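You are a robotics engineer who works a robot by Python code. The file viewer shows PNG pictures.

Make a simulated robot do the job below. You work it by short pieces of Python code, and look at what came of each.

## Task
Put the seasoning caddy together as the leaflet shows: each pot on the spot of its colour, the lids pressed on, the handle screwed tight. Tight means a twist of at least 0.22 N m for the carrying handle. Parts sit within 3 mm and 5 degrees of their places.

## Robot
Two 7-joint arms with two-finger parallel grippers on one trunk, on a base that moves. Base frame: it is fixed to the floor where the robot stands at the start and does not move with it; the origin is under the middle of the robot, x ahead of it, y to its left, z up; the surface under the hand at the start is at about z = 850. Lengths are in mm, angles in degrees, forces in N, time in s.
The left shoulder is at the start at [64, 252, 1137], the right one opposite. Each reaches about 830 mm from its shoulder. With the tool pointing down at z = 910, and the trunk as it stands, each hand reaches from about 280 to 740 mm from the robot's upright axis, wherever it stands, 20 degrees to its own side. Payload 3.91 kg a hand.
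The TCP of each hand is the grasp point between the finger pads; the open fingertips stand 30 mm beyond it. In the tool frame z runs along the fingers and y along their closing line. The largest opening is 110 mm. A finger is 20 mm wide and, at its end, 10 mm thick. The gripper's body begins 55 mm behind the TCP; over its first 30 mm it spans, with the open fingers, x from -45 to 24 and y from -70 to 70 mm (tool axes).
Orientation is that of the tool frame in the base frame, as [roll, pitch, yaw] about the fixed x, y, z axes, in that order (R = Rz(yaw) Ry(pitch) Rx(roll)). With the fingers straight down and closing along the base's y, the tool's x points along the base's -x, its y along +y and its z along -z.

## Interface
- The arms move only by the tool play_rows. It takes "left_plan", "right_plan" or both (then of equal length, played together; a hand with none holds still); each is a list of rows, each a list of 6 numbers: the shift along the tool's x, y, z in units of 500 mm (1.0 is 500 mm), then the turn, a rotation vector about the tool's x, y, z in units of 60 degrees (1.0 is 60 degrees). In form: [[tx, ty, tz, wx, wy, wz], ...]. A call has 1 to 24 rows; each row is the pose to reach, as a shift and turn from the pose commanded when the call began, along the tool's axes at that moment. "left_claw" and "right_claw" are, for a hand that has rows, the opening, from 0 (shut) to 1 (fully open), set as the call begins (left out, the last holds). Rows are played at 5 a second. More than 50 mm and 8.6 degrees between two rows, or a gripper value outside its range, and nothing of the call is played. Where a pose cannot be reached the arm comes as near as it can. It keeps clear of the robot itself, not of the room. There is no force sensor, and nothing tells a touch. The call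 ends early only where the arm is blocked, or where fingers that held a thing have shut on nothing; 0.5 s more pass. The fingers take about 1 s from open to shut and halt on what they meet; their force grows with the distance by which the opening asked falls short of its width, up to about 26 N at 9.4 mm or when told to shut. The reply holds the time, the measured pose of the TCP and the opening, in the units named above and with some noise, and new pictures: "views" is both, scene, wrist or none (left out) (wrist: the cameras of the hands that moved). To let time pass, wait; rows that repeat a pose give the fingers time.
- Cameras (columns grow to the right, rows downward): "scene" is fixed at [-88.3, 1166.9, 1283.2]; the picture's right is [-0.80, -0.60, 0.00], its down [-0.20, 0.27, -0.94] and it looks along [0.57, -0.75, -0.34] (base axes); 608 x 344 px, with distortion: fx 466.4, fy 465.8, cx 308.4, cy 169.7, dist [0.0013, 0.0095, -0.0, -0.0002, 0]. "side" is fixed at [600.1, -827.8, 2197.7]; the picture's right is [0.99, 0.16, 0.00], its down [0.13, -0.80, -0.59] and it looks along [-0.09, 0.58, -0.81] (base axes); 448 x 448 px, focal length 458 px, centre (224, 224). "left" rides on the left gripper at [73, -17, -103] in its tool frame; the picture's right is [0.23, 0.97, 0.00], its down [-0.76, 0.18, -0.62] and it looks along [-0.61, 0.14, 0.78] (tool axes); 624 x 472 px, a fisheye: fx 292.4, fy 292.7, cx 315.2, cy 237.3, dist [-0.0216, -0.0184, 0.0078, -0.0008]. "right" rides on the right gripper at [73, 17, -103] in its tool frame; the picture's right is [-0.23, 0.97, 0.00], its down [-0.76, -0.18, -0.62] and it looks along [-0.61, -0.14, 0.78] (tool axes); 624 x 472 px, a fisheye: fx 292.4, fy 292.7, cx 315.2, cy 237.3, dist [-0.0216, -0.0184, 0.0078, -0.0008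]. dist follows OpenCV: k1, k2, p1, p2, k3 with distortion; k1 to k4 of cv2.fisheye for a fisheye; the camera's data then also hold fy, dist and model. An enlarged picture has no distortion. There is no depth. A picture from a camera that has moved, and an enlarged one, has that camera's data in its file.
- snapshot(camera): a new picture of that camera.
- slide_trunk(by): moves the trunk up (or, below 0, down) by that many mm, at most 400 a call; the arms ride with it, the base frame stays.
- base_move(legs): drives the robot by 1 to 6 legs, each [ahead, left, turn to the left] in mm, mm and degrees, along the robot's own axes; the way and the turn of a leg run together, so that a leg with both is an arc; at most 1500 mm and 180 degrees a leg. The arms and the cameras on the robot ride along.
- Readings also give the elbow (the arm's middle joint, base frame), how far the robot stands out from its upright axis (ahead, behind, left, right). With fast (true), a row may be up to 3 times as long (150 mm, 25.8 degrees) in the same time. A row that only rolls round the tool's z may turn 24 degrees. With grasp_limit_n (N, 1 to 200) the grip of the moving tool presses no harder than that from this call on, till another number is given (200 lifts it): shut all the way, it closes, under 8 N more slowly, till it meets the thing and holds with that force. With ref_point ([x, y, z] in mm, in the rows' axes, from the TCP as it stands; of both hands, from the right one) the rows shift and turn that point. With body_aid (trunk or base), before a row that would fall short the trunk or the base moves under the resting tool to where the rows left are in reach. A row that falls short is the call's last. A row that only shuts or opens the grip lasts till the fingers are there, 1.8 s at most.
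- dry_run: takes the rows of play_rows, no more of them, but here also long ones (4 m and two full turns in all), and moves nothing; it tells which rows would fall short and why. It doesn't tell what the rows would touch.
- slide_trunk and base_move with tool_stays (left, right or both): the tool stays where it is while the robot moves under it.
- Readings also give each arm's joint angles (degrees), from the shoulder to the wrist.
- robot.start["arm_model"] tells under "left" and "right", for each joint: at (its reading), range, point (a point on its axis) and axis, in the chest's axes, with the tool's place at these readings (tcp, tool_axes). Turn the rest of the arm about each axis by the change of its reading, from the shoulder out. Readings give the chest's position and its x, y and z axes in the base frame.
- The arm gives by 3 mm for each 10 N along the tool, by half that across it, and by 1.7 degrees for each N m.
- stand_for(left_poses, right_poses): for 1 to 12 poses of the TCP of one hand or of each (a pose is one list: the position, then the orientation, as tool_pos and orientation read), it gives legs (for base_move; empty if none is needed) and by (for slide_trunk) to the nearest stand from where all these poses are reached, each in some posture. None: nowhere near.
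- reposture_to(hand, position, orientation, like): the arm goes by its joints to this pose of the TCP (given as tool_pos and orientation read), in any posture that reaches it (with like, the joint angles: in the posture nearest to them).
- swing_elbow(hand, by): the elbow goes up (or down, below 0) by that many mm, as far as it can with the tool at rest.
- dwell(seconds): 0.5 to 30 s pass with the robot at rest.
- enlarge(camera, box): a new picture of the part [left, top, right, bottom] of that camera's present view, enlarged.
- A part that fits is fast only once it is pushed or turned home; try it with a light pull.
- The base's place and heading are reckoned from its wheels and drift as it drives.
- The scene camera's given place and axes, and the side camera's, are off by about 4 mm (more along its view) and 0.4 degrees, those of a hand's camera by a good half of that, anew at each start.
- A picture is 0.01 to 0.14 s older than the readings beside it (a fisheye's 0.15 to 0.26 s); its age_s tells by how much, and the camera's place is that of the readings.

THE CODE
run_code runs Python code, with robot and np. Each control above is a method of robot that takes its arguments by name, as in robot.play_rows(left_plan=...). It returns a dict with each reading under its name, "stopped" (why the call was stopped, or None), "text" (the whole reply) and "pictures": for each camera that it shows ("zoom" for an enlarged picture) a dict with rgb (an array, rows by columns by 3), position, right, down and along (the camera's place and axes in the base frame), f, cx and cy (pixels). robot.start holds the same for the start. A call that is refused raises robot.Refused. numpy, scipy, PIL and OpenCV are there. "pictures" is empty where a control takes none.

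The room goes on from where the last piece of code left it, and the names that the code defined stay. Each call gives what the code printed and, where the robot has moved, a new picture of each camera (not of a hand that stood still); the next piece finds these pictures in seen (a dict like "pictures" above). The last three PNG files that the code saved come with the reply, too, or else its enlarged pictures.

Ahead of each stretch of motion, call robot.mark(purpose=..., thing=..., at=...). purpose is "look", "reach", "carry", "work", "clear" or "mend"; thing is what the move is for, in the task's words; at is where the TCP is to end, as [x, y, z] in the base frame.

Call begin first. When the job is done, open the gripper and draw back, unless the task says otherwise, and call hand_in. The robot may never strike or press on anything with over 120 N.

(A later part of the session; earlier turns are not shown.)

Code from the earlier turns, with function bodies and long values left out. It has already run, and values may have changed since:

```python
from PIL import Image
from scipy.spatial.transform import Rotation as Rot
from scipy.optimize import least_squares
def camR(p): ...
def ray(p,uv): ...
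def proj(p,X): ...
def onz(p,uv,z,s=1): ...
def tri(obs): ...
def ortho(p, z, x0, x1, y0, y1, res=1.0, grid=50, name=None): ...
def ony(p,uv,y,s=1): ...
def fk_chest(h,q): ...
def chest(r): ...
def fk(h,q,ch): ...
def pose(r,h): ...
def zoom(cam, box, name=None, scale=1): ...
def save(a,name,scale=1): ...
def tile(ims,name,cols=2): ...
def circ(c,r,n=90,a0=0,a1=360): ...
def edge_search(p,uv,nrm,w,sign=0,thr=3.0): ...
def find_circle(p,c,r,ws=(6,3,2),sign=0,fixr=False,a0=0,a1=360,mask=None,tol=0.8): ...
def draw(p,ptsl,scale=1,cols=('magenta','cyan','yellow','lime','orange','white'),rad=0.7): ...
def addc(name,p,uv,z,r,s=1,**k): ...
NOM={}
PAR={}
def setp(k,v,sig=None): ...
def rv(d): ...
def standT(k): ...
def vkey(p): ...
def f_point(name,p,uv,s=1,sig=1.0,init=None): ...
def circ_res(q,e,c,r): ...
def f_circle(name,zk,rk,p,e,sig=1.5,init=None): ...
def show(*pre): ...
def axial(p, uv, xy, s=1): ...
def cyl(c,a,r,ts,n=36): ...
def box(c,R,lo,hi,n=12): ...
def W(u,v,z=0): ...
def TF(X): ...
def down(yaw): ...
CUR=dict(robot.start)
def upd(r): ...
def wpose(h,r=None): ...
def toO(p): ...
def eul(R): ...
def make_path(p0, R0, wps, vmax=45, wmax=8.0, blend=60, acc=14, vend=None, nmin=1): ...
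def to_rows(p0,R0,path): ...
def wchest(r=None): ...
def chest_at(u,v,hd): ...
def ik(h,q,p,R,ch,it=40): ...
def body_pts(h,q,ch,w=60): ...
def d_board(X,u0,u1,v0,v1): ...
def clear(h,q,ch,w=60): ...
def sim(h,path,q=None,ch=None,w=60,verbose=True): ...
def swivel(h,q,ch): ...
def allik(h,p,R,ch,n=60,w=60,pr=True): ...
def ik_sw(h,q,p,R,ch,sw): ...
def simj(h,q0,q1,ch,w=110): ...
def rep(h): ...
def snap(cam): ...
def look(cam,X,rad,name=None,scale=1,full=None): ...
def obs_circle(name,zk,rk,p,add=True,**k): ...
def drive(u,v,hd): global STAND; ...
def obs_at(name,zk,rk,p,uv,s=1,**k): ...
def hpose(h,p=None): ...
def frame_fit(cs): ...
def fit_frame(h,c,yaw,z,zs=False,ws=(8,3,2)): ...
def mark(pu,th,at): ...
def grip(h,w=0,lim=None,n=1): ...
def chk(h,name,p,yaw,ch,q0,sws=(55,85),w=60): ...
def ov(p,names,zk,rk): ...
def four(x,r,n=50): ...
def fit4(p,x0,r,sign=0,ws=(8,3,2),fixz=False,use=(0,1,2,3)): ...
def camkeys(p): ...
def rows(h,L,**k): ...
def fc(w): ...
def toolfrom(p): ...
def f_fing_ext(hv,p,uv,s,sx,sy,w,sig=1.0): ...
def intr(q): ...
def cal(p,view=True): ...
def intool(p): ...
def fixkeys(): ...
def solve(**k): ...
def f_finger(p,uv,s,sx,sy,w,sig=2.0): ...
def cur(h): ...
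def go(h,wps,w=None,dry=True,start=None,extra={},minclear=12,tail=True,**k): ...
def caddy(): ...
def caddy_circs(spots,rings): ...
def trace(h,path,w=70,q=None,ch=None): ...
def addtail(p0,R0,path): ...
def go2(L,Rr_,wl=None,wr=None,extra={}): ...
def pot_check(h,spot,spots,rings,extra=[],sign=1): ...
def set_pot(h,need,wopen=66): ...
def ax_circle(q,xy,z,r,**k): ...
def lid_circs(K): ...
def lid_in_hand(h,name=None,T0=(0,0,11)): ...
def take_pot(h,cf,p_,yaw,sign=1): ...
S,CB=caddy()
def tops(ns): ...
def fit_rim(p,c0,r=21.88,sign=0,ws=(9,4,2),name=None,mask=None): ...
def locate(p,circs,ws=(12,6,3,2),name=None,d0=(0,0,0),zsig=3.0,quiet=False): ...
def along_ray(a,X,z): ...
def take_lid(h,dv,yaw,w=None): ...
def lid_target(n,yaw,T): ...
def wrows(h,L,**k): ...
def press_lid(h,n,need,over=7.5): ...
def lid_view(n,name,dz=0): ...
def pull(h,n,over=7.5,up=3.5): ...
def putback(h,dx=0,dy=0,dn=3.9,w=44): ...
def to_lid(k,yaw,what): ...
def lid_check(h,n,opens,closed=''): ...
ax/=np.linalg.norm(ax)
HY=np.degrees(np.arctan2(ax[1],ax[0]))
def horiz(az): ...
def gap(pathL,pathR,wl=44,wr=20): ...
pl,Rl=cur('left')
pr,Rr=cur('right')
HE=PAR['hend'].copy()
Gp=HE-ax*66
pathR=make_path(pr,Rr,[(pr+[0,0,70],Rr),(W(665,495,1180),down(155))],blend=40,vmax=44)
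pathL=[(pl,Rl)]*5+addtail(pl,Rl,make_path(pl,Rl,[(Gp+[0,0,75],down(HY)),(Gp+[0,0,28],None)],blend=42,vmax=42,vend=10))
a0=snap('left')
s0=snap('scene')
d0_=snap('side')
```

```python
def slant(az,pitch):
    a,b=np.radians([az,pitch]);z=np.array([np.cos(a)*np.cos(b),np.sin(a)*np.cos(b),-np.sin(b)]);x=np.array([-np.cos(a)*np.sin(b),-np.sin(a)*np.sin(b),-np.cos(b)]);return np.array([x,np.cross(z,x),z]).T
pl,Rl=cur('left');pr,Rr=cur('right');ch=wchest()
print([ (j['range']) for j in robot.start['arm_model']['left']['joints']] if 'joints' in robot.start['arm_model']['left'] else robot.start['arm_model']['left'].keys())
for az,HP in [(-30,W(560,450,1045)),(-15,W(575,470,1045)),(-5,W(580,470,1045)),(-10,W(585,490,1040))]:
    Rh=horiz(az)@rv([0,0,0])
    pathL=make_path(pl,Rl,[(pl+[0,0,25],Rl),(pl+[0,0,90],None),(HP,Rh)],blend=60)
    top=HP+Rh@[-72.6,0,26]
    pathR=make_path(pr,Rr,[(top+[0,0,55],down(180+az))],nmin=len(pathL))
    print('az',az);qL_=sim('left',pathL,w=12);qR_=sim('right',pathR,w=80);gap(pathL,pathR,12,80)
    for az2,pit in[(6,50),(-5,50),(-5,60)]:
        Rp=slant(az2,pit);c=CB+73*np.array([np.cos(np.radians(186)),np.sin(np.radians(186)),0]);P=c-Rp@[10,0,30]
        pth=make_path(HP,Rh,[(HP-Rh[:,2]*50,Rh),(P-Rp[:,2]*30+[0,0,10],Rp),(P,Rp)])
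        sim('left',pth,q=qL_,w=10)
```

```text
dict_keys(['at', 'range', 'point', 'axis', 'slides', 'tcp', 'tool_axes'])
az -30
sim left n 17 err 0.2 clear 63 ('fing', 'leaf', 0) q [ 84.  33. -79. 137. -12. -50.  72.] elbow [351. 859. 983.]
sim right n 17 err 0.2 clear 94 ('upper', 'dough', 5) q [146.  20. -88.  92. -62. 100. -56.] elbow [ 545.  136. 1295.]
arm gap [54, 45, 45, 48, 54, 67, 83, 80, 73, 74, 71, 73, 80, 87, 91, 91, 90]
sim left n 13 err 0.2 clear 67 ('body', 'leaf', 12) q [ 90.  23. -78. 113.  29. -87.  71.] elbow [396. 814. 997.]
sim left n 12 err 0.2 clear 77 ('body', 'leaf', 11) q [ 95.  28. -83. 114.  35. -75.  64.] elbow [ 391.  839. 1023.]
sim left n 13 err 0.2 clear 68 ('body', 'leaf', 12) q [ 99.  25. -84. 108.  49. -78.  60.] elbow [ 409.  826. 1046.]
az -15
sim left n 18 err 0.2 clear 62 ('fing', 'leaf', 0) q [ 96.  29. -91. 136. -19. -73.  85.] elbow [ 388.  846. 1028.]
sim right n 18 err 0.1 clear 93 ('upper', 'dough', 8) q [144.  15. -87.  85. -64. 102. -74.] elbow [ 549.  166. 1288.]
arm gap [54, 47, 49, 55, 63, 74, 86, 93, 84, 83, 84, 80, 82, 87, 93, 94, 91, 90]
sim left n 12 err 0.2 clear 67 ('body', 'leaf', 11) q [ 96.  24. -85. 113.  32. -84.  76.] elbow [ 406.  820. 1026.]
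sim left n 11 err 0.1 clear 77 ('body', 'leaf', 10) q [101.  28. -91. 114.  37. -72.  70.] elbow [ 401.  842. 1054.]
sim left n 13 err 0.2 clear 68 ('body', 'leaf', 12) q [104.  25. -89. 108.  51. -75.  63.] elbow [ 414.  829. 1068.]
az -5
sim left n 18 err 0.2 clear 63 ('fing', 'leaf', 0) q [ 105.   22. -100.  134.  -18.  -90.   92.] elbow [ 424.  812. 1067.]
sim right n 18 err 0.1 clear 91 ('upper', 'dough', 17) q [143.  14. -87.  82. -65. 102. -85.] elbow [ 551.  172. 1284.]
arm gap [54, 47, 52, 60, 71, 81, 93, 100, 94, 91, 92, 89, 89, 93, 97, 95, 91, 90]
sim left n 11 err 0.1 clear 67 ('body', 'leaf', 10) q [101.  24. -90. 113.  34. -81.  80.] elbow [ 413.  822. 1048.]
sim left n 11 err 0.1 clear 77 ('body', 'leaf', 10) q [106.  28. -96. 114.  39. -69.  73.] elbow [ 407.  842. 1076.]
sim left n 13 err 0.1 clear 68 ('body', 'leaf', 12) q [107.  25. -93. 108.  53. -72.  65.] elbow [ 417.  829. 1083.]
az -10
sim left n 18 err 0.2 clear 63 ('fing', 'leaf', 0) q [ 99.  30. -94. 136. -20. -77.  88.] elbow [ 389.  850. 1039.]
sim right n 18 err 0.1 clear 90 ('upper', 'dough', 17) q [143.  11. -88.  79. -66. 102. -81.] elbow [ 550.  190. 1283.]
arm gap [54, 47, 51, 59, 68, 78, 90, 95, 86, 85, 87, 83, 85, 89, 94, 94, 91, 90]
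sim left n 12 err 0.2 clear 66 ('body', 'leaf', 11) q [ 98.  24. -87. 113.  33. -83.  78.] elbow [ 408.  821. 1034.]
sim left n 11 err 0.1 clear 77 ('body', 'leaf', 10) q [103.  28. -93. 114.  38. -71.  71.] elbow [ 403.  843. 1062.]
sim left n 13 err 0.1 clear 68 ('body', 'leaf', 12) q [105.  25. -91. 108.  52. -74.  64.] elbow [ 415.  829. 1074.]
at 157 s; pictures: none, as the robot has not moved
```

```python
print(robot.start['arm_model']['left']['range'],robot.start['arm_model']['right']['range'])
def align(a,b):
    a=np.array(a,float)/np.linalg.norm(a);b=np.array(b,float)/np.linalg.norm(b);c=np.cross(a,b);s=np.linalg.norm(c)
    return np.eye(3) if s<1e-9 else Rot.from_rotvec(c/s*np.arctan2(s,a@b)).as_matrix()
AZ=-15;HP=W(575,470,1045)
at_=Rl.T@(ax*np.cos(np.radians(1.95))+[0,0,np.sin(np.radians(1.95))]);at_[1]=0
Rh=horiz(AZ)@align(at_,[1,0,0])
pathL=addtail(pl,Rl,make_path(pl,Rl,[(pl+[0,0,25],Rl),(pl+[0,0,90],None),(HP,Rh)],blend=60))
top=HP+Rh@([0,0,26]-at_*72.6)
pathR=addtail(pr,Rr,make_path(pr,Rr,[(top+[0,0,52],down(180+AZ))],nmin=len(pathL)-1))
print(top,gap(pathL,pathR,12,80))
mark('carry','carrying handle',HP)
r=go2((pl,Rl,pathL),(pr,Rr,pathR),wr=80)
mid=HP+Rh@[0,0,26]
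b=look('right',mid+[0,0,30],90,'b.png');s=look('scene',mid,130,'s.png');a=look('left',mid-[0,0,20],70,'a.png')
```

```text
[[-66.0, 170.0], [-23.0, 147.0], [-147.0, 147.0], [2.0, 144.0], [-164.0, 164.0], [-115.0, 115.0], [-172.0, 172.0]] [[-66.0, 170.0], [-23.0, 147.0], [-147.0, 147.0], [2.0, 144.0], [-164.0, 164.0], [-115.0, 115.0], [-172.0, 172.0]]
arm gap [54, 47, 49, 56, 64, 75, 88, 93, 85, 84, 84, 81, 83, 89, 94, 92, 88, 87, 87]
[ 549.65  518.98 1118.67] 47
sim left n 19 err 0.1 clear 62 ('fing', 'leaf', 0) q [ 94.  30. -91. 136. -23. -72.  85.] elbow [ 384.  845. 1017.]
sim right n 19 err 0.1 clear 93 ('upper', 'dough', 8) q [144.  15. -87.  85. -64. 101. -74.] elbow [ 550.  165. 1287.]
left t 161.4 world [ 524.75  525.76 1047.01] [  2.88  87.71 -12.59] w 12.5 q [93.7, 29.5, -90.4, 135.7, -23.0, -70.9, 84.4] swivel 103 clear 108 fing leaf stopped None
right t 161.4 world [ 549.95  516.91 1171.9 ] [-179.89   -0.11  164.82] w 79.4 q [143.5, 15.5, -87.1, 85.2, -64.6, 101.6, -73.3] swivel 80 clear 94 upper dough stopped None
at 161 s; pictures: scene, right, left, side, b.png, s.png, a.png
```

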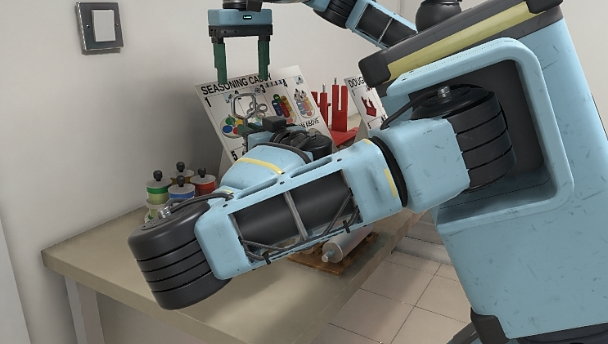

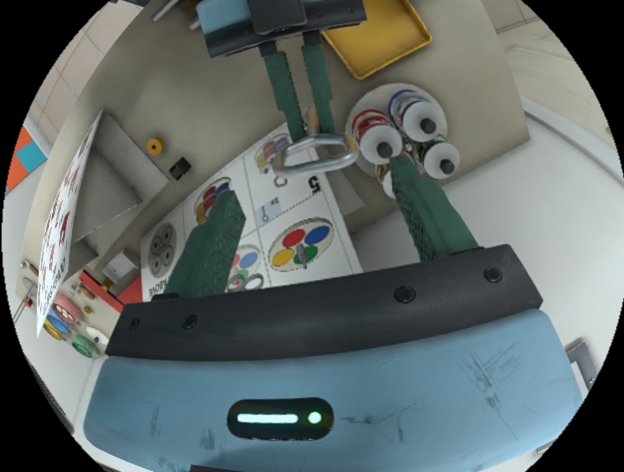

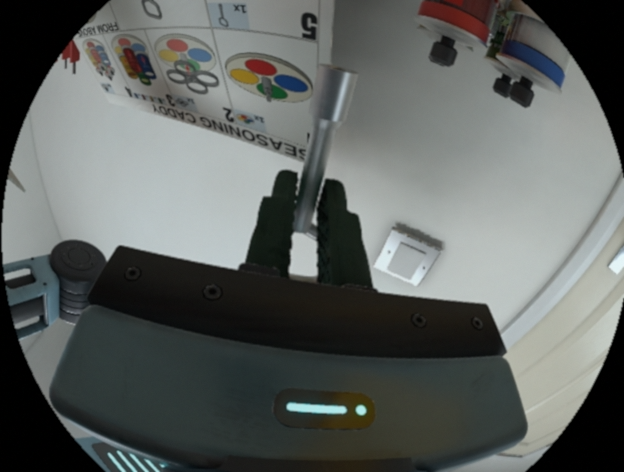

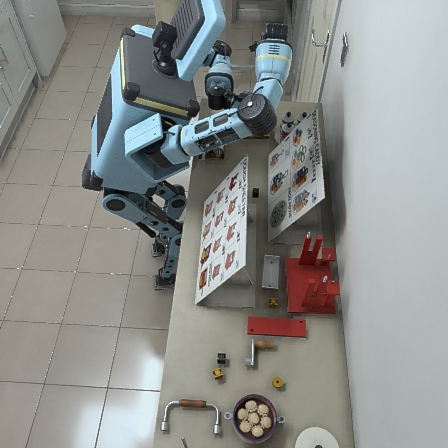

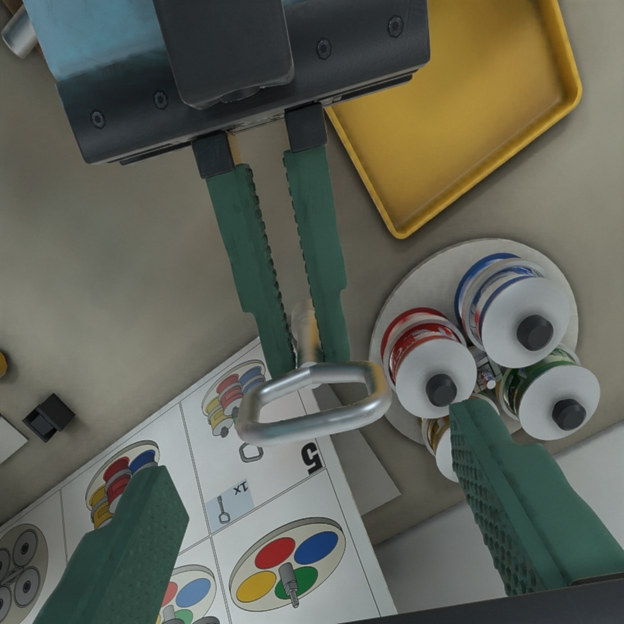

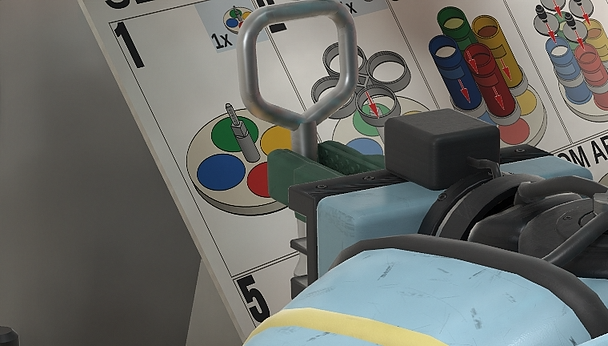

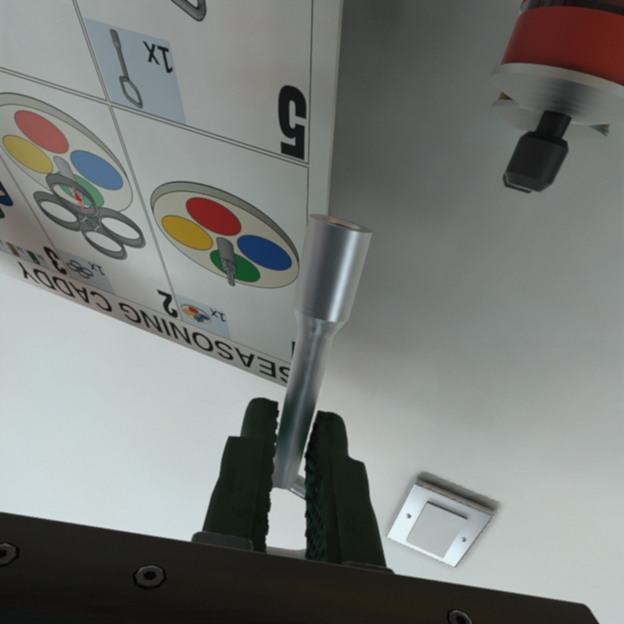

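```python
HM=dict(a=24.,z0=90.,z1=104.,z2=127.,b=14.,z3=134.7,rw=4.,rs=6.,rk=8.75)
def hsegs(M=None):
    M=M or HM;S_=[((0,0,1),(0,0,22),M['rk'],'sock'),((0,0,31),(0,0,86),M['rs'],'shaft'),((0,-M['b'],M['z3']),(0,M['b'],M['z3']),M['rw'],'top')]
    for g in(1,-1):
        S_+=[((0,g*M['a']*.3,M['z0']*.7+.3*M['z1']),(0,g*M['a'],M['z1']),M['rw'],'low'),((0,g*M['a'],M['z1']),(0,g*M['a'],M['z2']),M['rw'],'side'),((0,g*M['a'],M['z2']),(0,g*M['b'],M['z3']),M['rw'],'cor')]
    return S_
def hsil(q,E,RH,M=None,kinds=None,n=14):
    P=[];N=[];K=[]
    for A,B,r_,k in hsegs(M):
        if kinds and k not in kinds: continue
        A=E+RH@np.array(A,float);B=E+RH@np.array(B,float);u=(B-A)/np.linalg.norm(B-A);v=q['position']-A;v-=u*(v@u);d=np.linalg.norm(v);v/=d;w=np.cross(u,v);c=r_/d
        m=n*2 if k in('shaft','top','sock') else (n//2 if k=='cor' else n)
        for g in(1,-1):
            nn=v*c+g*w*np.sqrt(1-c*c);X=A+np.linspace(.08,.92,m)[:,None]*(B-A)+nn*r_;P.append(X);N.append(np.tile(nn,(m,1)));K+=[k]*m
    return np.vstack(P),np.vstack(N),np.array(K)
def hring(E,RH,z,r_,n=40): return E+circ([0,0,z],r_,n)@RH.T
pl,Rl=cur('left');pr,Rr=cur('right')
E0=pl+Rl@([0,0,26]+at_*66);up=-Rl@at_;yy=Rl[:,1];RH0=np.array([np.cross(yy,up),yy,up]).T
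print(E0,up,eul(RH0))
b=look('right',E0+up*115,42);s=look('scene',E0+up*100,60);a=look('left',E0+up*35,50);sd=look('side',E0+up*100,60)
def hov(p,E,RH,q=None,sc=1):
    q=q or cal(p,False);return draw(p,[proj(q,hsil(q,E,RH)[0]),proj(q,hring(E,RH,0,HM['rk'])),proj(q,hring(E,RH,23,HM['rk']))],sc)
tile([hov(b,E0,RH0),hov(a,E0,RH0)],'t.png');hov(s,E0,RH0,sc=2).save('s.png');hov(sd,E0,RH0,sc=2).save('d.png')
```

```text
[550.54 518.49 981.67] [-0. -0.  1.] [  0.06   0.   -15.44]
at 161 s; pictures: t.png, s.png, d.png
```

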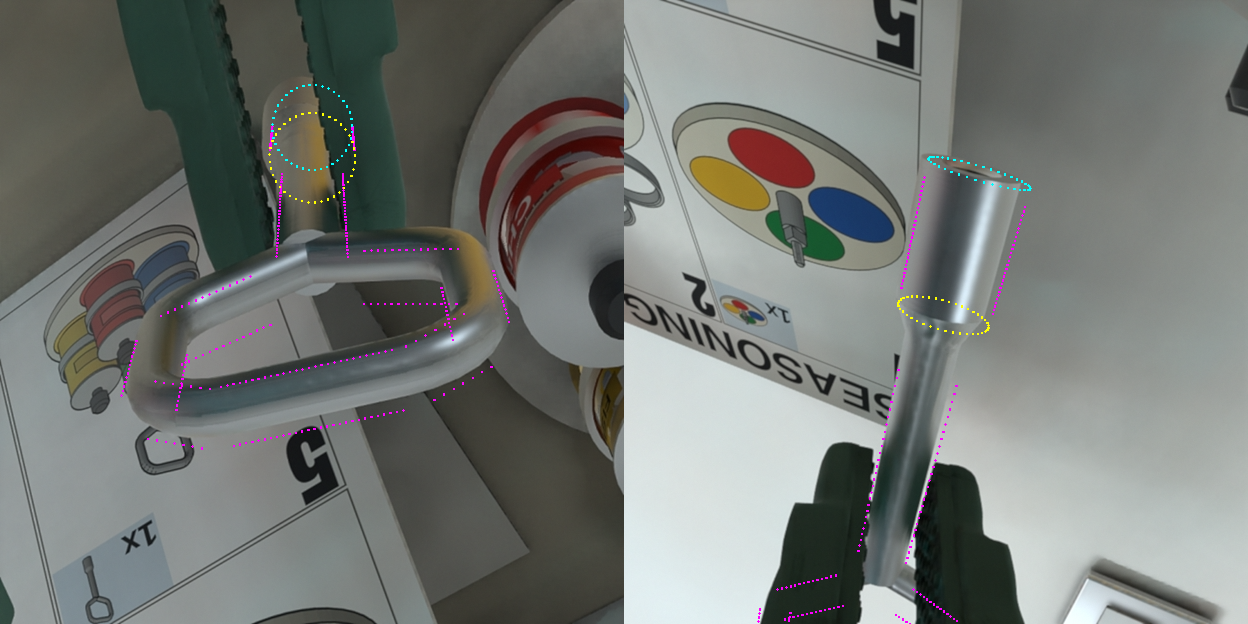

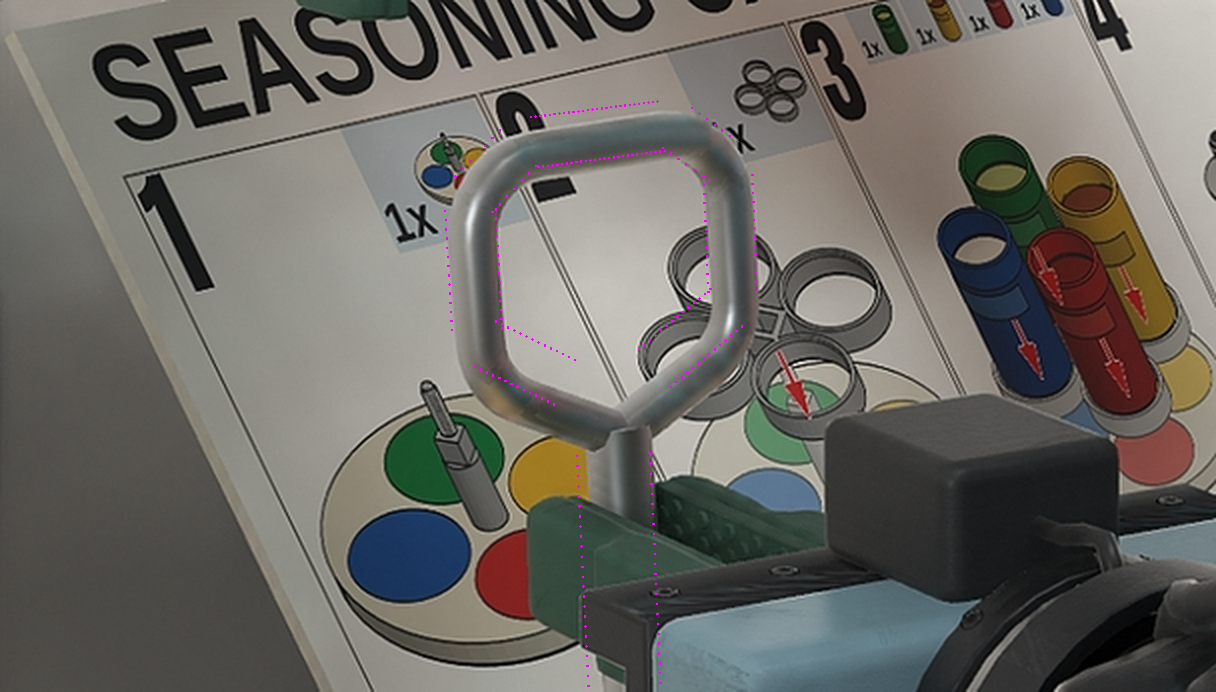

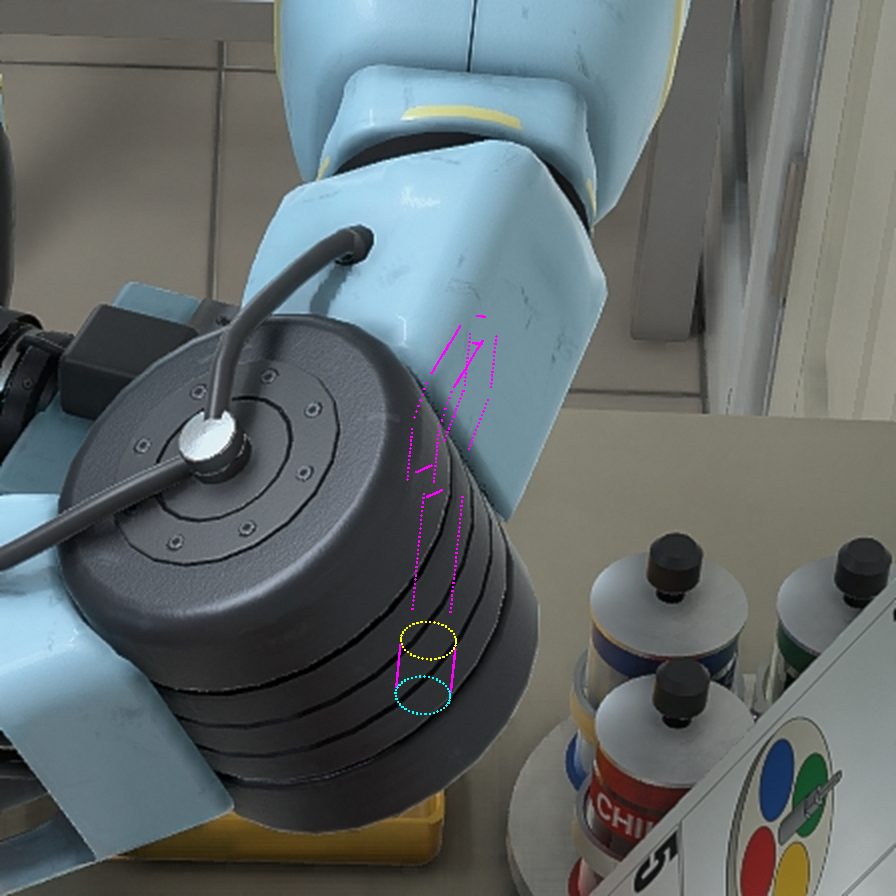

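```python
HM.update(z0=87.,z1=98.,rs=5.6)
def hfit(views,E,RH,ws=(14,8,5,3),free=('z0','z1','z2','b','a','rw','rs','rk','z3'),vsig=1.0,name='t.png',prior=None,verbose=True):
    # views: (pic,q,maskfn)
    M0=dict(HM);nv=len(views);x=np.zeros(6+3*nv+len(free))
    def un(x):
        M=dict(M0)
        for k,d in zip(free,x[6+3*nv:]): M[k]=M0[k]+d
        R=RH@rv(x[3:6]);c=E+RH@[0,0,70]+x[:3]
        return c-R@[0,0,70],R,M,x[6:6+3*nv].reshape(nv,3)
    def pts(q,e,R,M):
        X,N,K=hsil(q,e,R,M);Xr=hring(e,R,0,M['rk']);Nr=(Xr-e)/M['rk'];
        v=q['position']-Xr;keep=((Nr*v).sum(1)>0)!=((v@-R[:,2])>0)
        return np.vstack([X,Xr]),np.vstack([N,Nr]),np.r_[K,['end']*len(Xr)],np.r_[np.ones(len(X),bool),keep]
    for w in ws:
        e,R,M,D=un(x);obs=[]
        for (p,q,mf),d in zip(views,D):
            X,N,K,keep=pts(q,e+d,R,M);uv=proj(q,X);tg=np.gradient(uv,axis=0)
            for i in range(len(uv)):
                f_=uv[min(i+1,len(uv)-1)]-uv[i];b_=uv[i]-uv[max(i-1,0)];c_=[t for t in(f_,b_) if np.linalg.norm(t)>0];tg[i]=min(c_,key=np.linalg.norm)
            n=np.c_[tg[:,1],-tg[:,0]];n/=np.linalg.norm(n,axis=1,keepdims=True)
            ed,ok=edge_search(p,uv,n,w,0,thr=3);loc=(X-e-d)@R;ok&=keep&mf(K,loc,uv);obs.append((ed,n,ok))
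        def f(x):
            e,R,M,D=un(x);out=[]
            for (p,q,mf),d,(ed,n,ok) in zip(views,D,obs): out.append(((proj(q,pts(q,e+d,R,M)[0])-ed)*n).sum(1)[ok])
            pr_=np.r_[D.ravel()/vsig,x[6+3*nv:]/1.0,[] if prior is None else x[:6]/np.array(prior)]
            return np.concatenate(out+[np.repeat(pr_*0.25,32)])
        x=least_squares(f,x,loss='soft_l1',f_scale=1).x;x=least_squares(f,x,loss='cauchy',f_scale=max(.8,w/5)).x
    e,R,M,D=un(x);ims=[]
    for (p,q,mf),d,(ed,n,ok) in zip(views,D,obs):
        uv=proj(q,pts(q,e+d,R,M)[0]);g=ok&(np.abs(((uv-ed)*n).sum(1))<1);ims.append(draw(p,[uv[~g],uv[g]],1,cols=('magenta','lime')))
        if verbose: print(p['cam'],g.sum(),ok.sum(),d.round(2))
    if name: tile(ims,name)
    if verbose: print('E',e,'eul',eul(R),{k:round(v,2) for k,v in M.items()})
    return e,R,M,D
V=[(b,cal(b,False),lambda K,l,uv:(l[:,2]>80)|((l[:,1]<0)&(l[:,2]<25))),(s,cal(s,False),lambda K,l,uv:l[:,2]>76),(a,cal(a,False),lambda K,l,uv:l[:,2]<54)]
E1,RH1,M1,D1=hfit(V,E0+[0,0,-1],RH0)
```

```text
right 154 209 [-0.   -0.16 -0.02]
scene 119 191 [-0.2   0.09 -0.8 ]
left 75 87 [0.21 0.07 0.83]
E [547.64 517.35 981.53] eul [ -1.21   0.54 -15.49] {'a': np.float64(23.86), 'z0': np.float64(86.04), 'z1': np.float64(98.19), 'z2': np.float64(127.62), 'b': np.float64(14.78), 'z3': np.float64(133.84), 'rw': np.float64(3.87), 'rs': np.float64(5.35), 'rk': np.float64(8.34)}
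at 161 s; pictures: t.png
```

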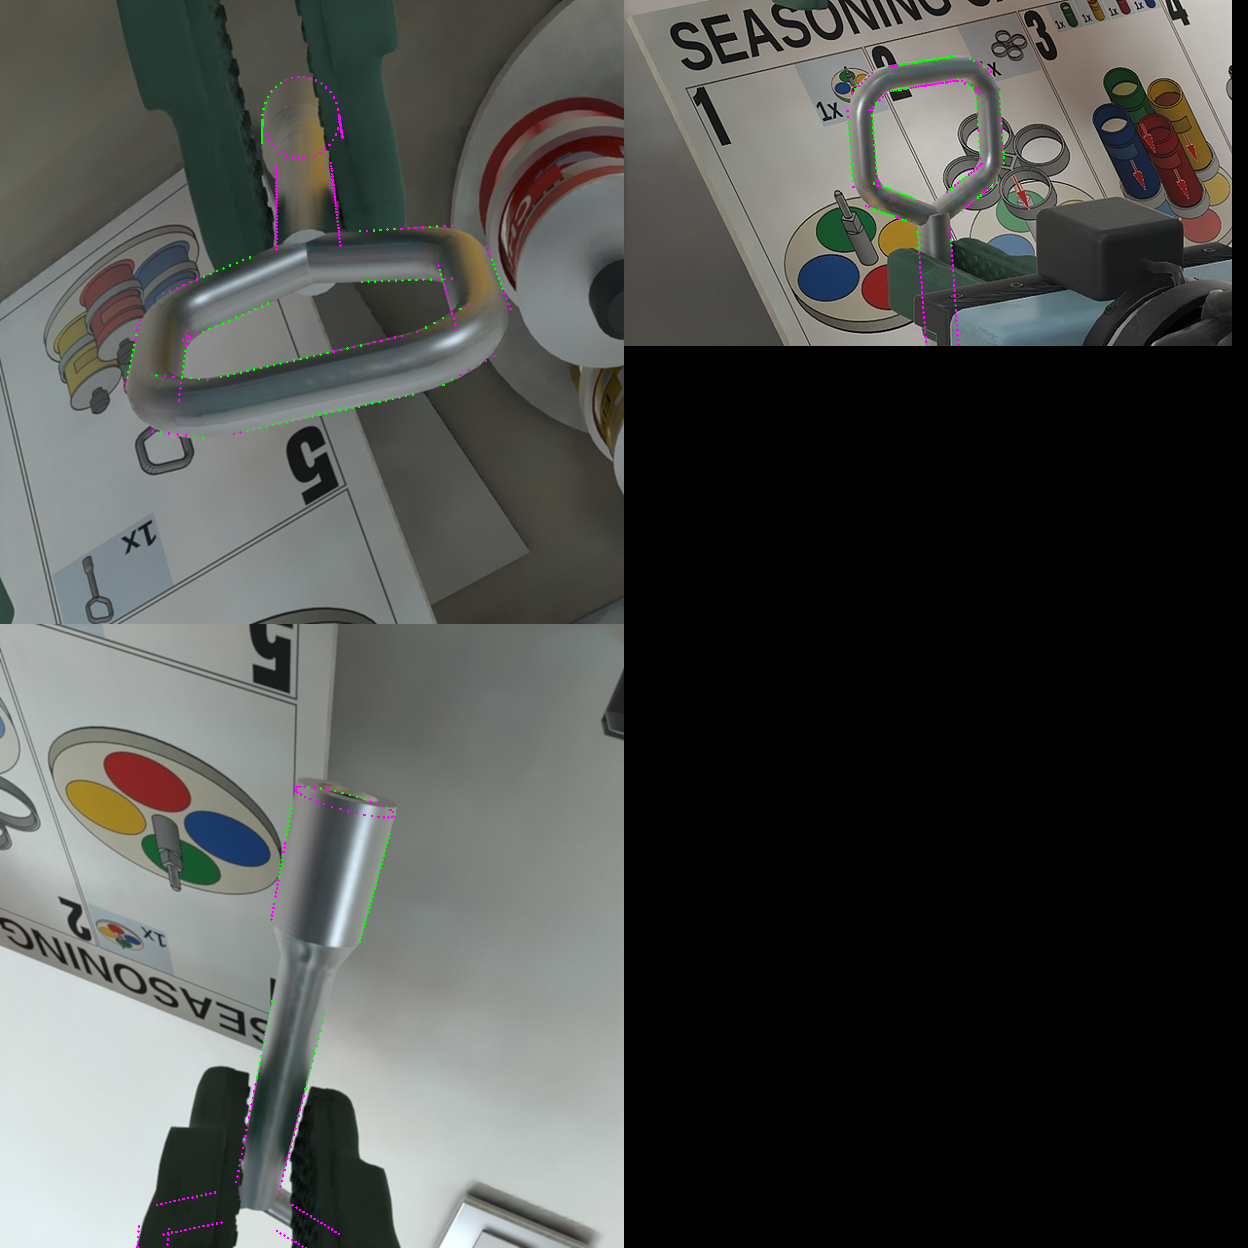

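```python
HM.update({k:float(v) for k,v in M1.items()});HM.update(rk=8.6,rs=5.5)
pb,Rb=hpose('right',b)
Rg=RH1@np.diag([-1,1,-1.]);Pg=E1+D1[0]+RH1@[0,0,124]
print(Pg,eul(Rg),pb,eul(Rb))
mark('reach','carrying handle',Pg)
go('right',[(Pg,Rg)],start=(pb,Rb),w=72,vmax=25,vend=8)
b2=look('right',E1+RH1@[0,0,115],55);s2=look('scene',E1+RH1@[0,0,110],70)
tile([b2,s2],'t.png')
```

```text
[ 549.46  519.4  1105.47] [-178.79   -0.54  164.51] [ 549.27  518.21 1171.08] [180.    -0.1  164.63]
rows 6 predicted clear 71 ('upper', 'dough', 5) q [138.  17. -91.  91. -68.  96. -71.] err 0.0
right t 162.9 world [ 549.7   519.59 1106.5 ] [-178.79   -0.31  164.82] w 71.5 q [138.6, 16.6, -90.9, 91.1, -68.2, 95.9, -71.1] swivel 79 clear 73 upper dough stopped None
  miss [-0.1  -0.11  0.11] [-0.09 -0.19  0.23]
at 163 s; pictures: scene, right, side, t.png
```

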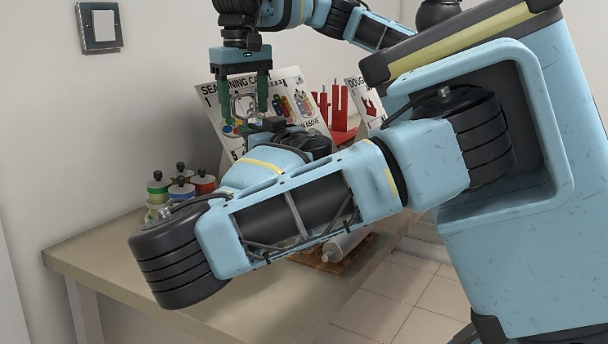

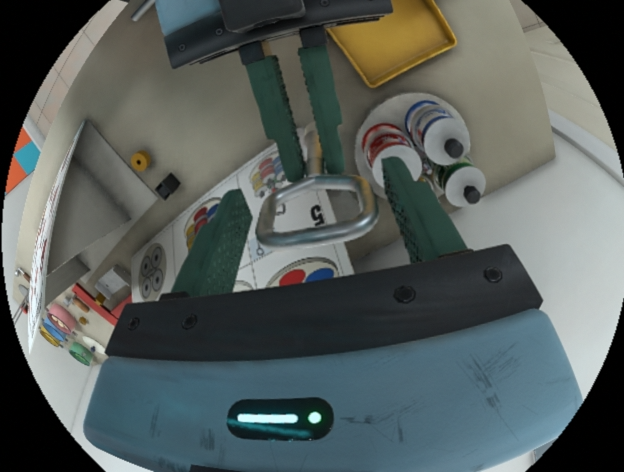

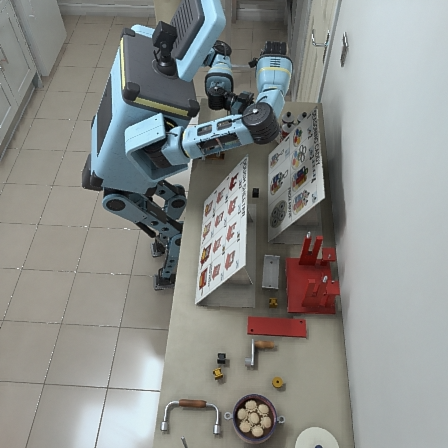

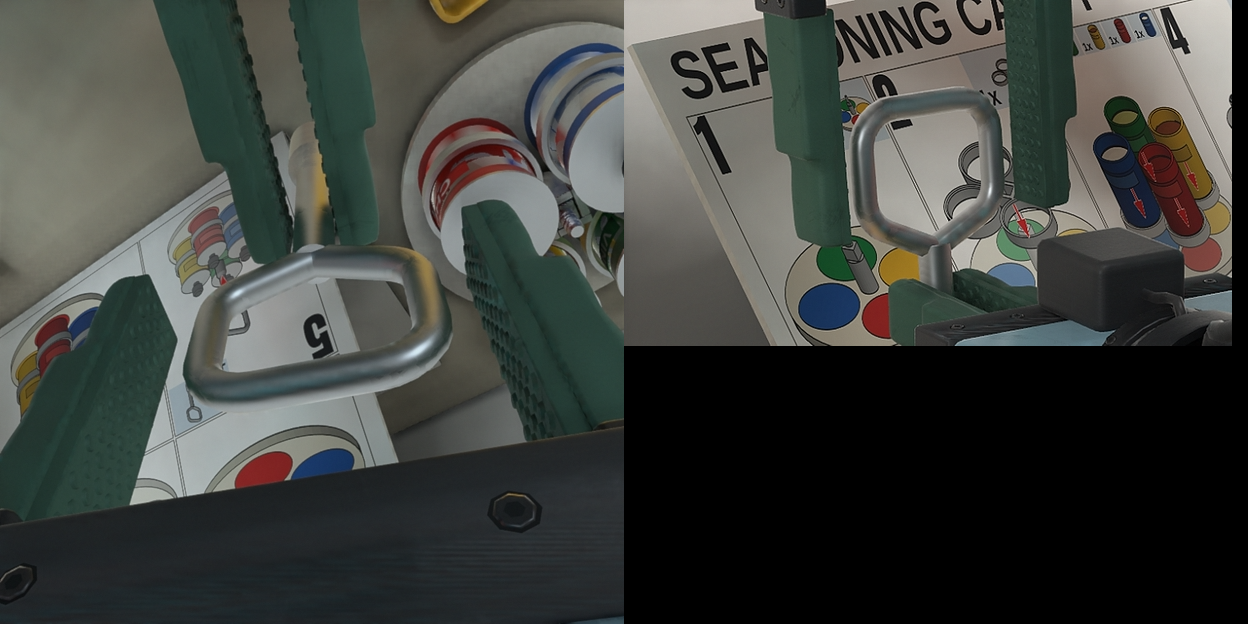

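```python
RT0=np.diag([-1,1,-1.]);ET0=np.array([0,0,124.])
mfR=lambda K,l,uv:(l[:,2]>88)|((l[:,1]<0)&(l[:,2]<60))
ET,RT,_,_=hfit([(b2,intool(b2),mfR)],ET0,RT0,free=(),vsig=0.01,name='t.png',prior=[3,3,3,2,2,3])
print('loop centre in tool',ET+RT@[0,0,113],'axis',RT[:,2],'y',RT[:,1])
lc=ET+RT@[0,0,113]
if abs(lc[0])<1.5 and abs(lc[1])<1.5:
    grip('right',0,lim=200)
    b3=look('right',E1+RH1@[0,0,115],55)
    ET,RT,_,_=hfit([(b3,intool(b3),mfR)],ET,RT,free=(),vsig=0.01,name='t2.png',prior=[3,3,3,2,2,3])
    print('loop centre in tool',ET+RT@[0,0,113],'axis',RT[:,2],'y',RT[:,1])
```

```text
right 116 214 [-0. -0.  0.]
E [ -0.04  -2.78 124.77] eul [ 177.98   -0.21 -179.1 ] {'a': 23.86, 'z0': 86.04, 'z1': 98.19, 'z2': 127.62, 'b': 14.78, 'z3': 133.84, 'rw': 3.87, 'rs': 5.5, 'rk': 8.6}
loop centre in tool [-0.52  1.2  11.84] axis [-0.    0.04 -1.  ] y [-0.02  1.    0.04]
right t 164.2 world [ 549.88  520.   1106.2 ] [-178.99   -0.61  164.82] w 53.6 q [138.4, 16.7, -90.8, 91.0, -68.2, 95.8, -71.1] swivel 79 clear 1137 upper wall stopped None
right 114 221 [ 0. -0. -0.]
E [ -0.19  -4.34 124.24] eul [ 177.61    0.05 -179.1 ] {'a': 23.86, 'z0': 86.04, 'z1': 98.19, 'z2': 127.62, 'b': 14.78, 'z3': 133.84, 'rw': 3.87, 'rs': 5.5, 'rk': 8.6}
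loop centre in tool [-0.17  0.38 11.34] axis [ 0.    0.04 -1.  ] y [-0.02  1.    0.04]
at 164 s; pictures: scene, right, left, side, t.png, t2.png
```

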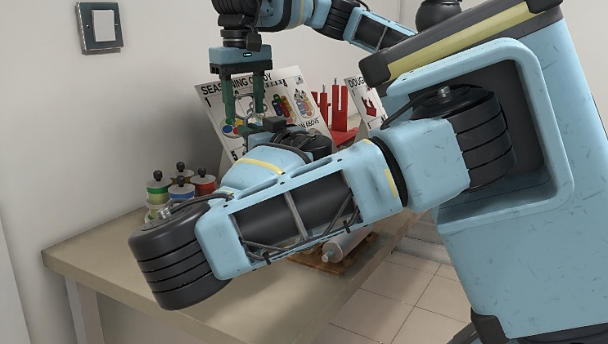

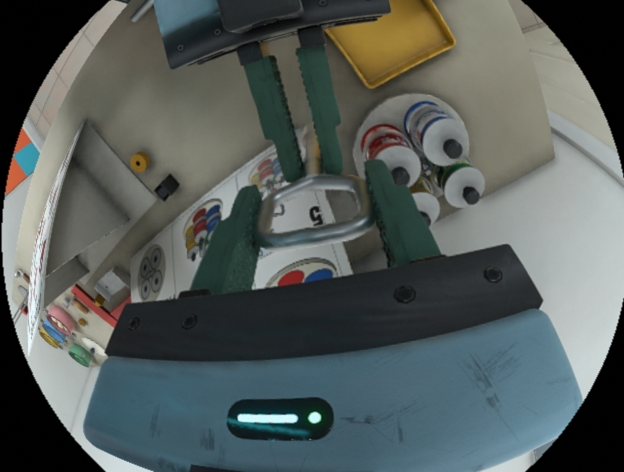

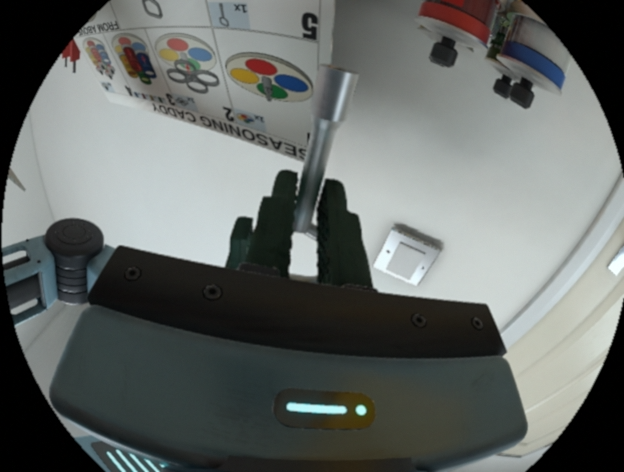

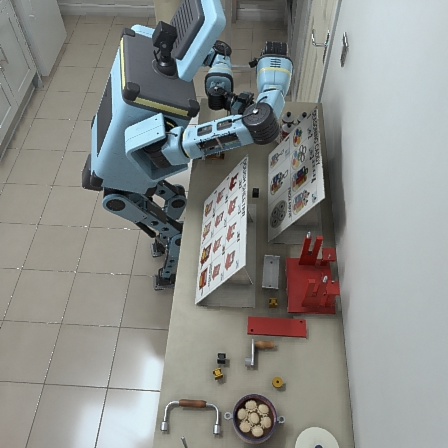

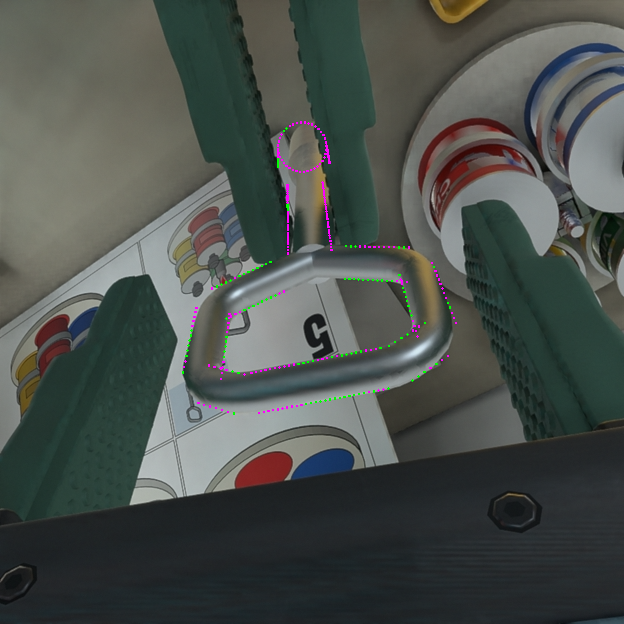

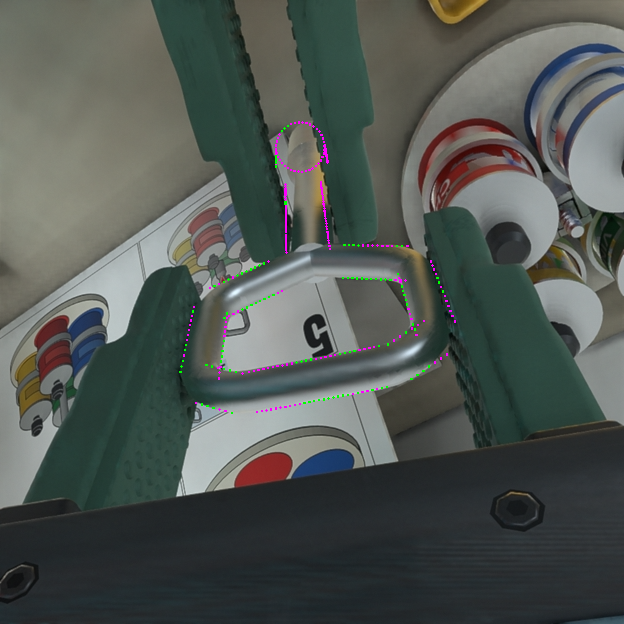

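```python
import types
used=set()
for k,f in list(globals().items()):
    if isinstance(f,types.FunctionType) and f.__module__==TF.__module__:
        def names(c):
            o=set(c.co_names)
            for k_ in c.co_consts:
                if isinstance(k_,types.CodeType): o|=names(k_)
            return o
        used|={n for n in names(f.__code__) if n in globals() and not callable(globals()[n]) and not isinstance(globals()[n],types.ModuleType)}
print(used)
```

```text
{'RT', 'SP', 'HM', 'robot', 'LID_T', 'STAND', 'PAR', 'CUR', 'x', 'ZT', 'LID_R', 'COV', 'T', 'NOM', 'FACT', 'POT_T', 'IDX', 'CB', 'R', 'p', 'COBS', 'STC', 'AM', 'PRI', 'S'}
at 164 s; pictures: none, as the robot has not moved
```

```python
HT_R=RT.copy();HT_E=ET.copy()
ang=np.degrees(np.arctan2(HP[1],HP[0])-np.arctan2(470,575));RT=rv([0,0,ang]);print(ang,TF(HP));rep('left');rep('right')
pl,Rl=cur('left');pr,Rr=cur('right')
STUD=np.array(PAR['stud'],float);print(STUD,CB)
nd=np.array([np.cos(np.radians(186)),np.sin(np.radians(186)),0])
for az2,pit in[(6,50),(-1,50),(-1,55),(-1,60)]:
    Rp=slant(az2,pit);c=CB+73*nd;Pp=c-Rp@[10,0,30]
    cam=Pp+Rp@NOM['left'][0];print('cam',TF(cam).round(),'lateral',np.cross(nd,cam-CB)[2].round(1))
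    pth=make_path(pl,Rl,[(pl-Rl[:,2]*25,Rl),(Pp-Rp[:,2]*30+[0,0,10],Rp),(Pp,Rp)])
    q_=sim('left',pth,w=10);print({k:TF(v[v[:,2].argmin()]).round() for k,v in body_pts('left',q_,wchest(),10).items()})
bb=look('right',CB+[0,0,30],130,'b.png',2)
```

```text
5.799999999999995 [ 575.  470. 1045.]
left t 164.2 world [ 525.31  524.48 1046.11] [ -0.94  87.71 -16.41] w 12.5 q [93.7, 29.6, -90.4, 135.7, -23.0, -70.9, 84.5] swivel 103 clear 108 fing leaf stopped None
right t 164.2 world [ 549.88  520.   1106.2 ] [-178.99   -0.61  164.82] w 53.6 q [138.4, 16.7, -90.8, 91.0, -68.2, 95.8, -71.1] swivel 79 clear 72 upper dough stopped None
[661.55 600.76 918.66] [661.53 600.95 861.88]
cam [512. 513. 923.] lateral 17.0
sim left n 12 err 0.1 clear 67 ('body', 'leaf', 11) q [ 95.  24. -84. 113.  32. -84.  75.] elbow [ 403.  819. 1023.]
{'wrist': array([508., 523., 992.]), 'fore': array([472., 628., 964.]), 'elbow': array([431., 829., 964.]), 'upper': array([ 316.,  759., 1008.]), 'body': array([584., 475., 917.]), 'cam': array([508., 523., 910.]), 'fing': array([646., 513., 862.])}
cam [511. 530. 923.] lateral 0.6
sim left n 11 err 0.1 clear 73 ('body', 'leaf', 10) q [ 98.  27. -88. 114.  35. -76.  71.] elbow [ 400.  834. 1041.]
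{'wrist': array([504., 551., 992.]), 'fore': array([471., 648., 970.]), 'elbow': array([427., 853., 983.]), 'upper': array([ 317.,  771., 1020.]), 'body': array([578., 483., 917.]), 'cam': array([508., 540., 910.]), 'fing': array([644., 513., 862.])}
cam [517. 529. 935.] lateral 1.3
sim left n 12 err 0.2 clear 69 ('body', 'leaf', 11) q [100.  25. -87. 111.  42. -77.  69.] elbow [ 407.  828. 1049.]
{'wrist': array([ 520.,  536., 1004.]), 'fore': array([483., 644., 981.]), 'elbow': array([438., 843., 992.]), 'upper': array([ 322.,  768., 1026.]), 'body': array([583., 482., 922.]), 'cam': array([513., 539., 922.]), 'fing': array([644., 513., 862.])}
cam [524. 528. 946.] lateral 2.1
sim left n 13 err 0.2 clear 65 ('body', 'leaf', 12) q [101.  24. -86. 107.  49. -79.  66.] elbow [ 413.  822. 1056.]
{'wrist': array([ 533.,  533., 1014.]), 'fore': array([520., 649., 989.]), 'elbow': array([ 448.,  830., 1000.]), 'upper': array([ 328.,  764., 1030.]), 'body': array([588., 481., 927.]), 'cam': array([518., 539., 933.]), 'fing': array([644., 513., 862.])}
at 164 s; pictures: b.png
```

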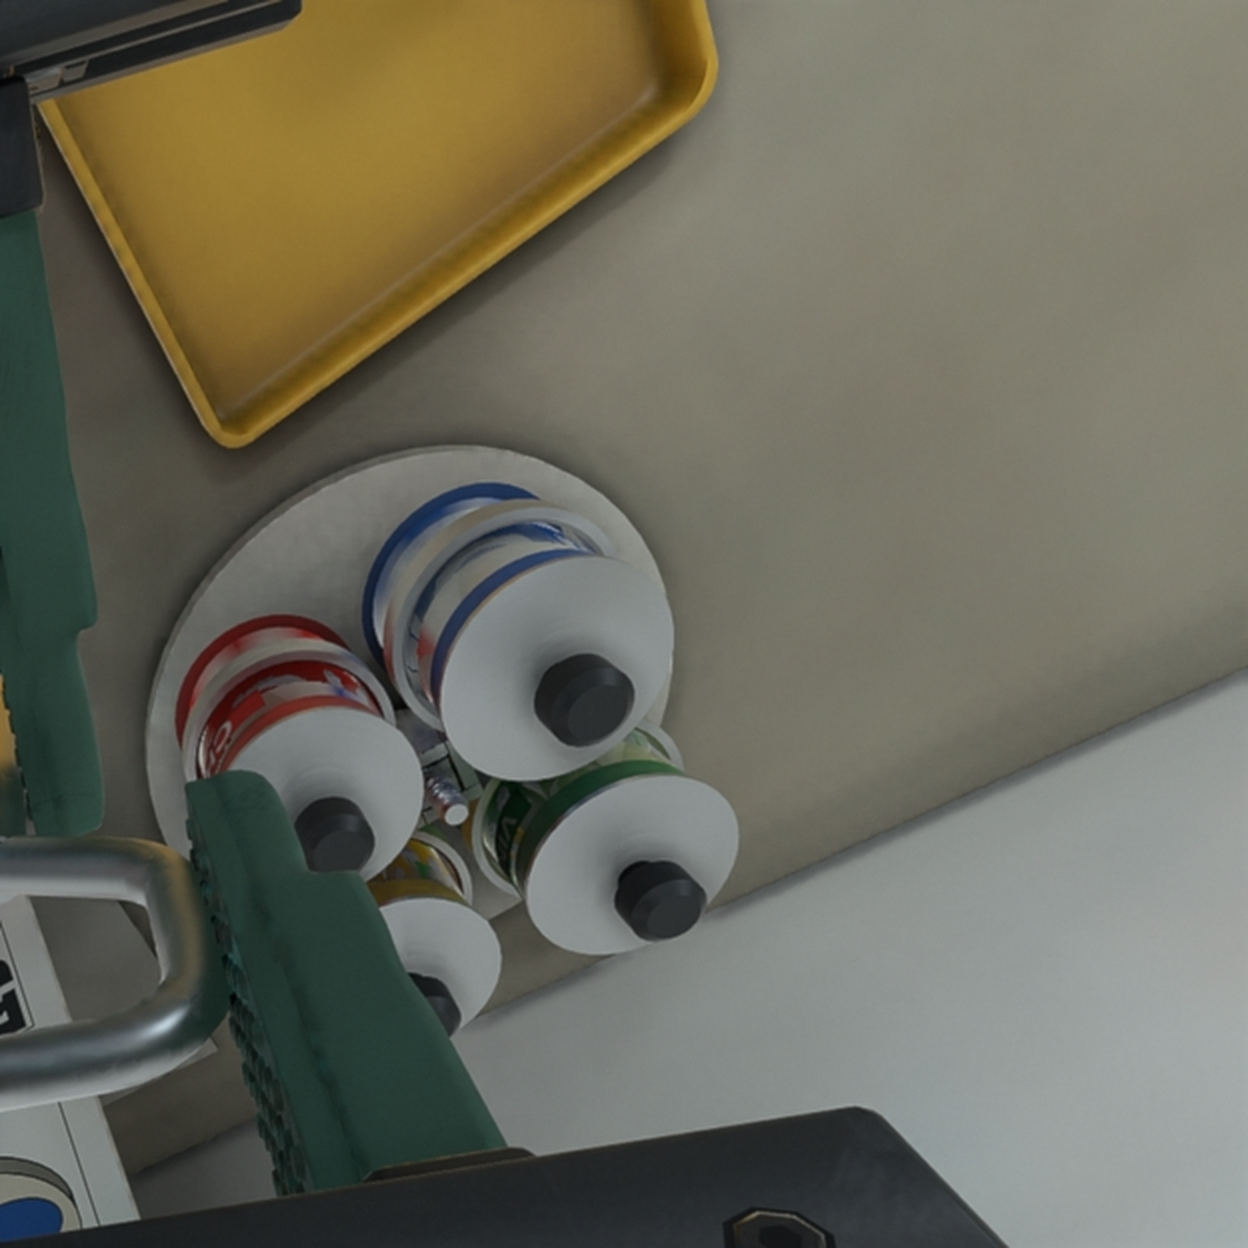

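```python
Rw=slant(0,30);camw=CB+240*nd;camw[2]=938;Pw=camw-Rw@NOM['left'][0]
YS=232.;Ph=np.r_[STUD[:2],1100.]
pathR=addtail(pr,Rr,make_path(pr,Rr,[(pr+Rl[:,2]*35+[0,0,2],None),(Ph+[-25,-22,4],None),(Ph,down(YS))],blend=30))
pathL=addtail(pl,Rl,make_path(pl,Rl,[(pl-Rl[:,2]*15,None),(Pw,Rw)],blend=15,nmin=len(pathR)-1))
print(len(pathL),len(pathR),TF(Pw));g_=gap(pathL,pathR,34,54)
q_=CUR['left_joint angles'];ch=wchest();dd=[]
for (p1,R1),(p2,R2) in zip(pathL,pathR):
    Hh=p2+np.linspace(0,124,40)[:,None]*R2[:,2];F_=np.vstack([box(p1,R1,(-10,17,-52),(10,30,30),12),box(p1,R1,(-10,-30,-52),(10,-17,30),12)])
    dd.append(round(np.linalg.norm(Hh[:,None]-F_[None],axis=2).min()-6))
print(dd);assert min(dd)>6 and g_>10
mark('clear','carrying handle',Pw)
grip('left',34)
mark('carry','carrying handle',Ph)
r=go2((pl,Rl,pathL),(pr,Rr,pathR))
b4=look('right',STUD+[0,0,30],75,'b.png',2);a4=look('left',STUD+[0,0,25],70,'a.png')
```

```text
13 13 [605.65 534.39 949.72]
arm gap [18, 21, 29, 43, 58, 74, 90, 105, 110, 114, 116, 117, 117]
[11, 14, 26, 37, 43, 47, 52, 58, 67, 75, 81, 83, 83]
left t 164.7 world [ 525.41  524.59 1046.11] [ -1.64  87.71 -16.91] w 33.7 q [93.6, 29.6, -90.4, 135.7, -23.0, -70.9, 84.5] swivel 103 clear 108 fing leaf stopped None
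sim left n 13 err 0.2 clear 80 ('fing', 'leaf', 7) q [ 95.  31. -87. 129.  12. -82.  80.] elbow [ 380.  853. 1028.]
sim right n 13 err 0.2 clear 52 ('fing', 'leaf', 6) q [ 132.   -5.  -89.   43.  -79.  101. -165.] elbow [ 547.  283. 1226.]
left t 167.5 world [548.1  593.77 948.99] [179.32  59.99 179.54] w 33.7 q [94.9, 30.9, -87.2, 129.1, 11.3, -83.0, 79.5] swivel 102 clear 85 fing leaf stopped None
right t 167.5 world [ 661.7   599.3  1099.66] [-179.7    -0.32 -127.68] w 53.5 q [132.2, -4.5, -89.7, 42.6, -78.9, 101.1, -165.5] swivel 84 clear 66 body leaf stopped None
at 168 s; pictures: scene, right, left, side, b.png, a.png
```

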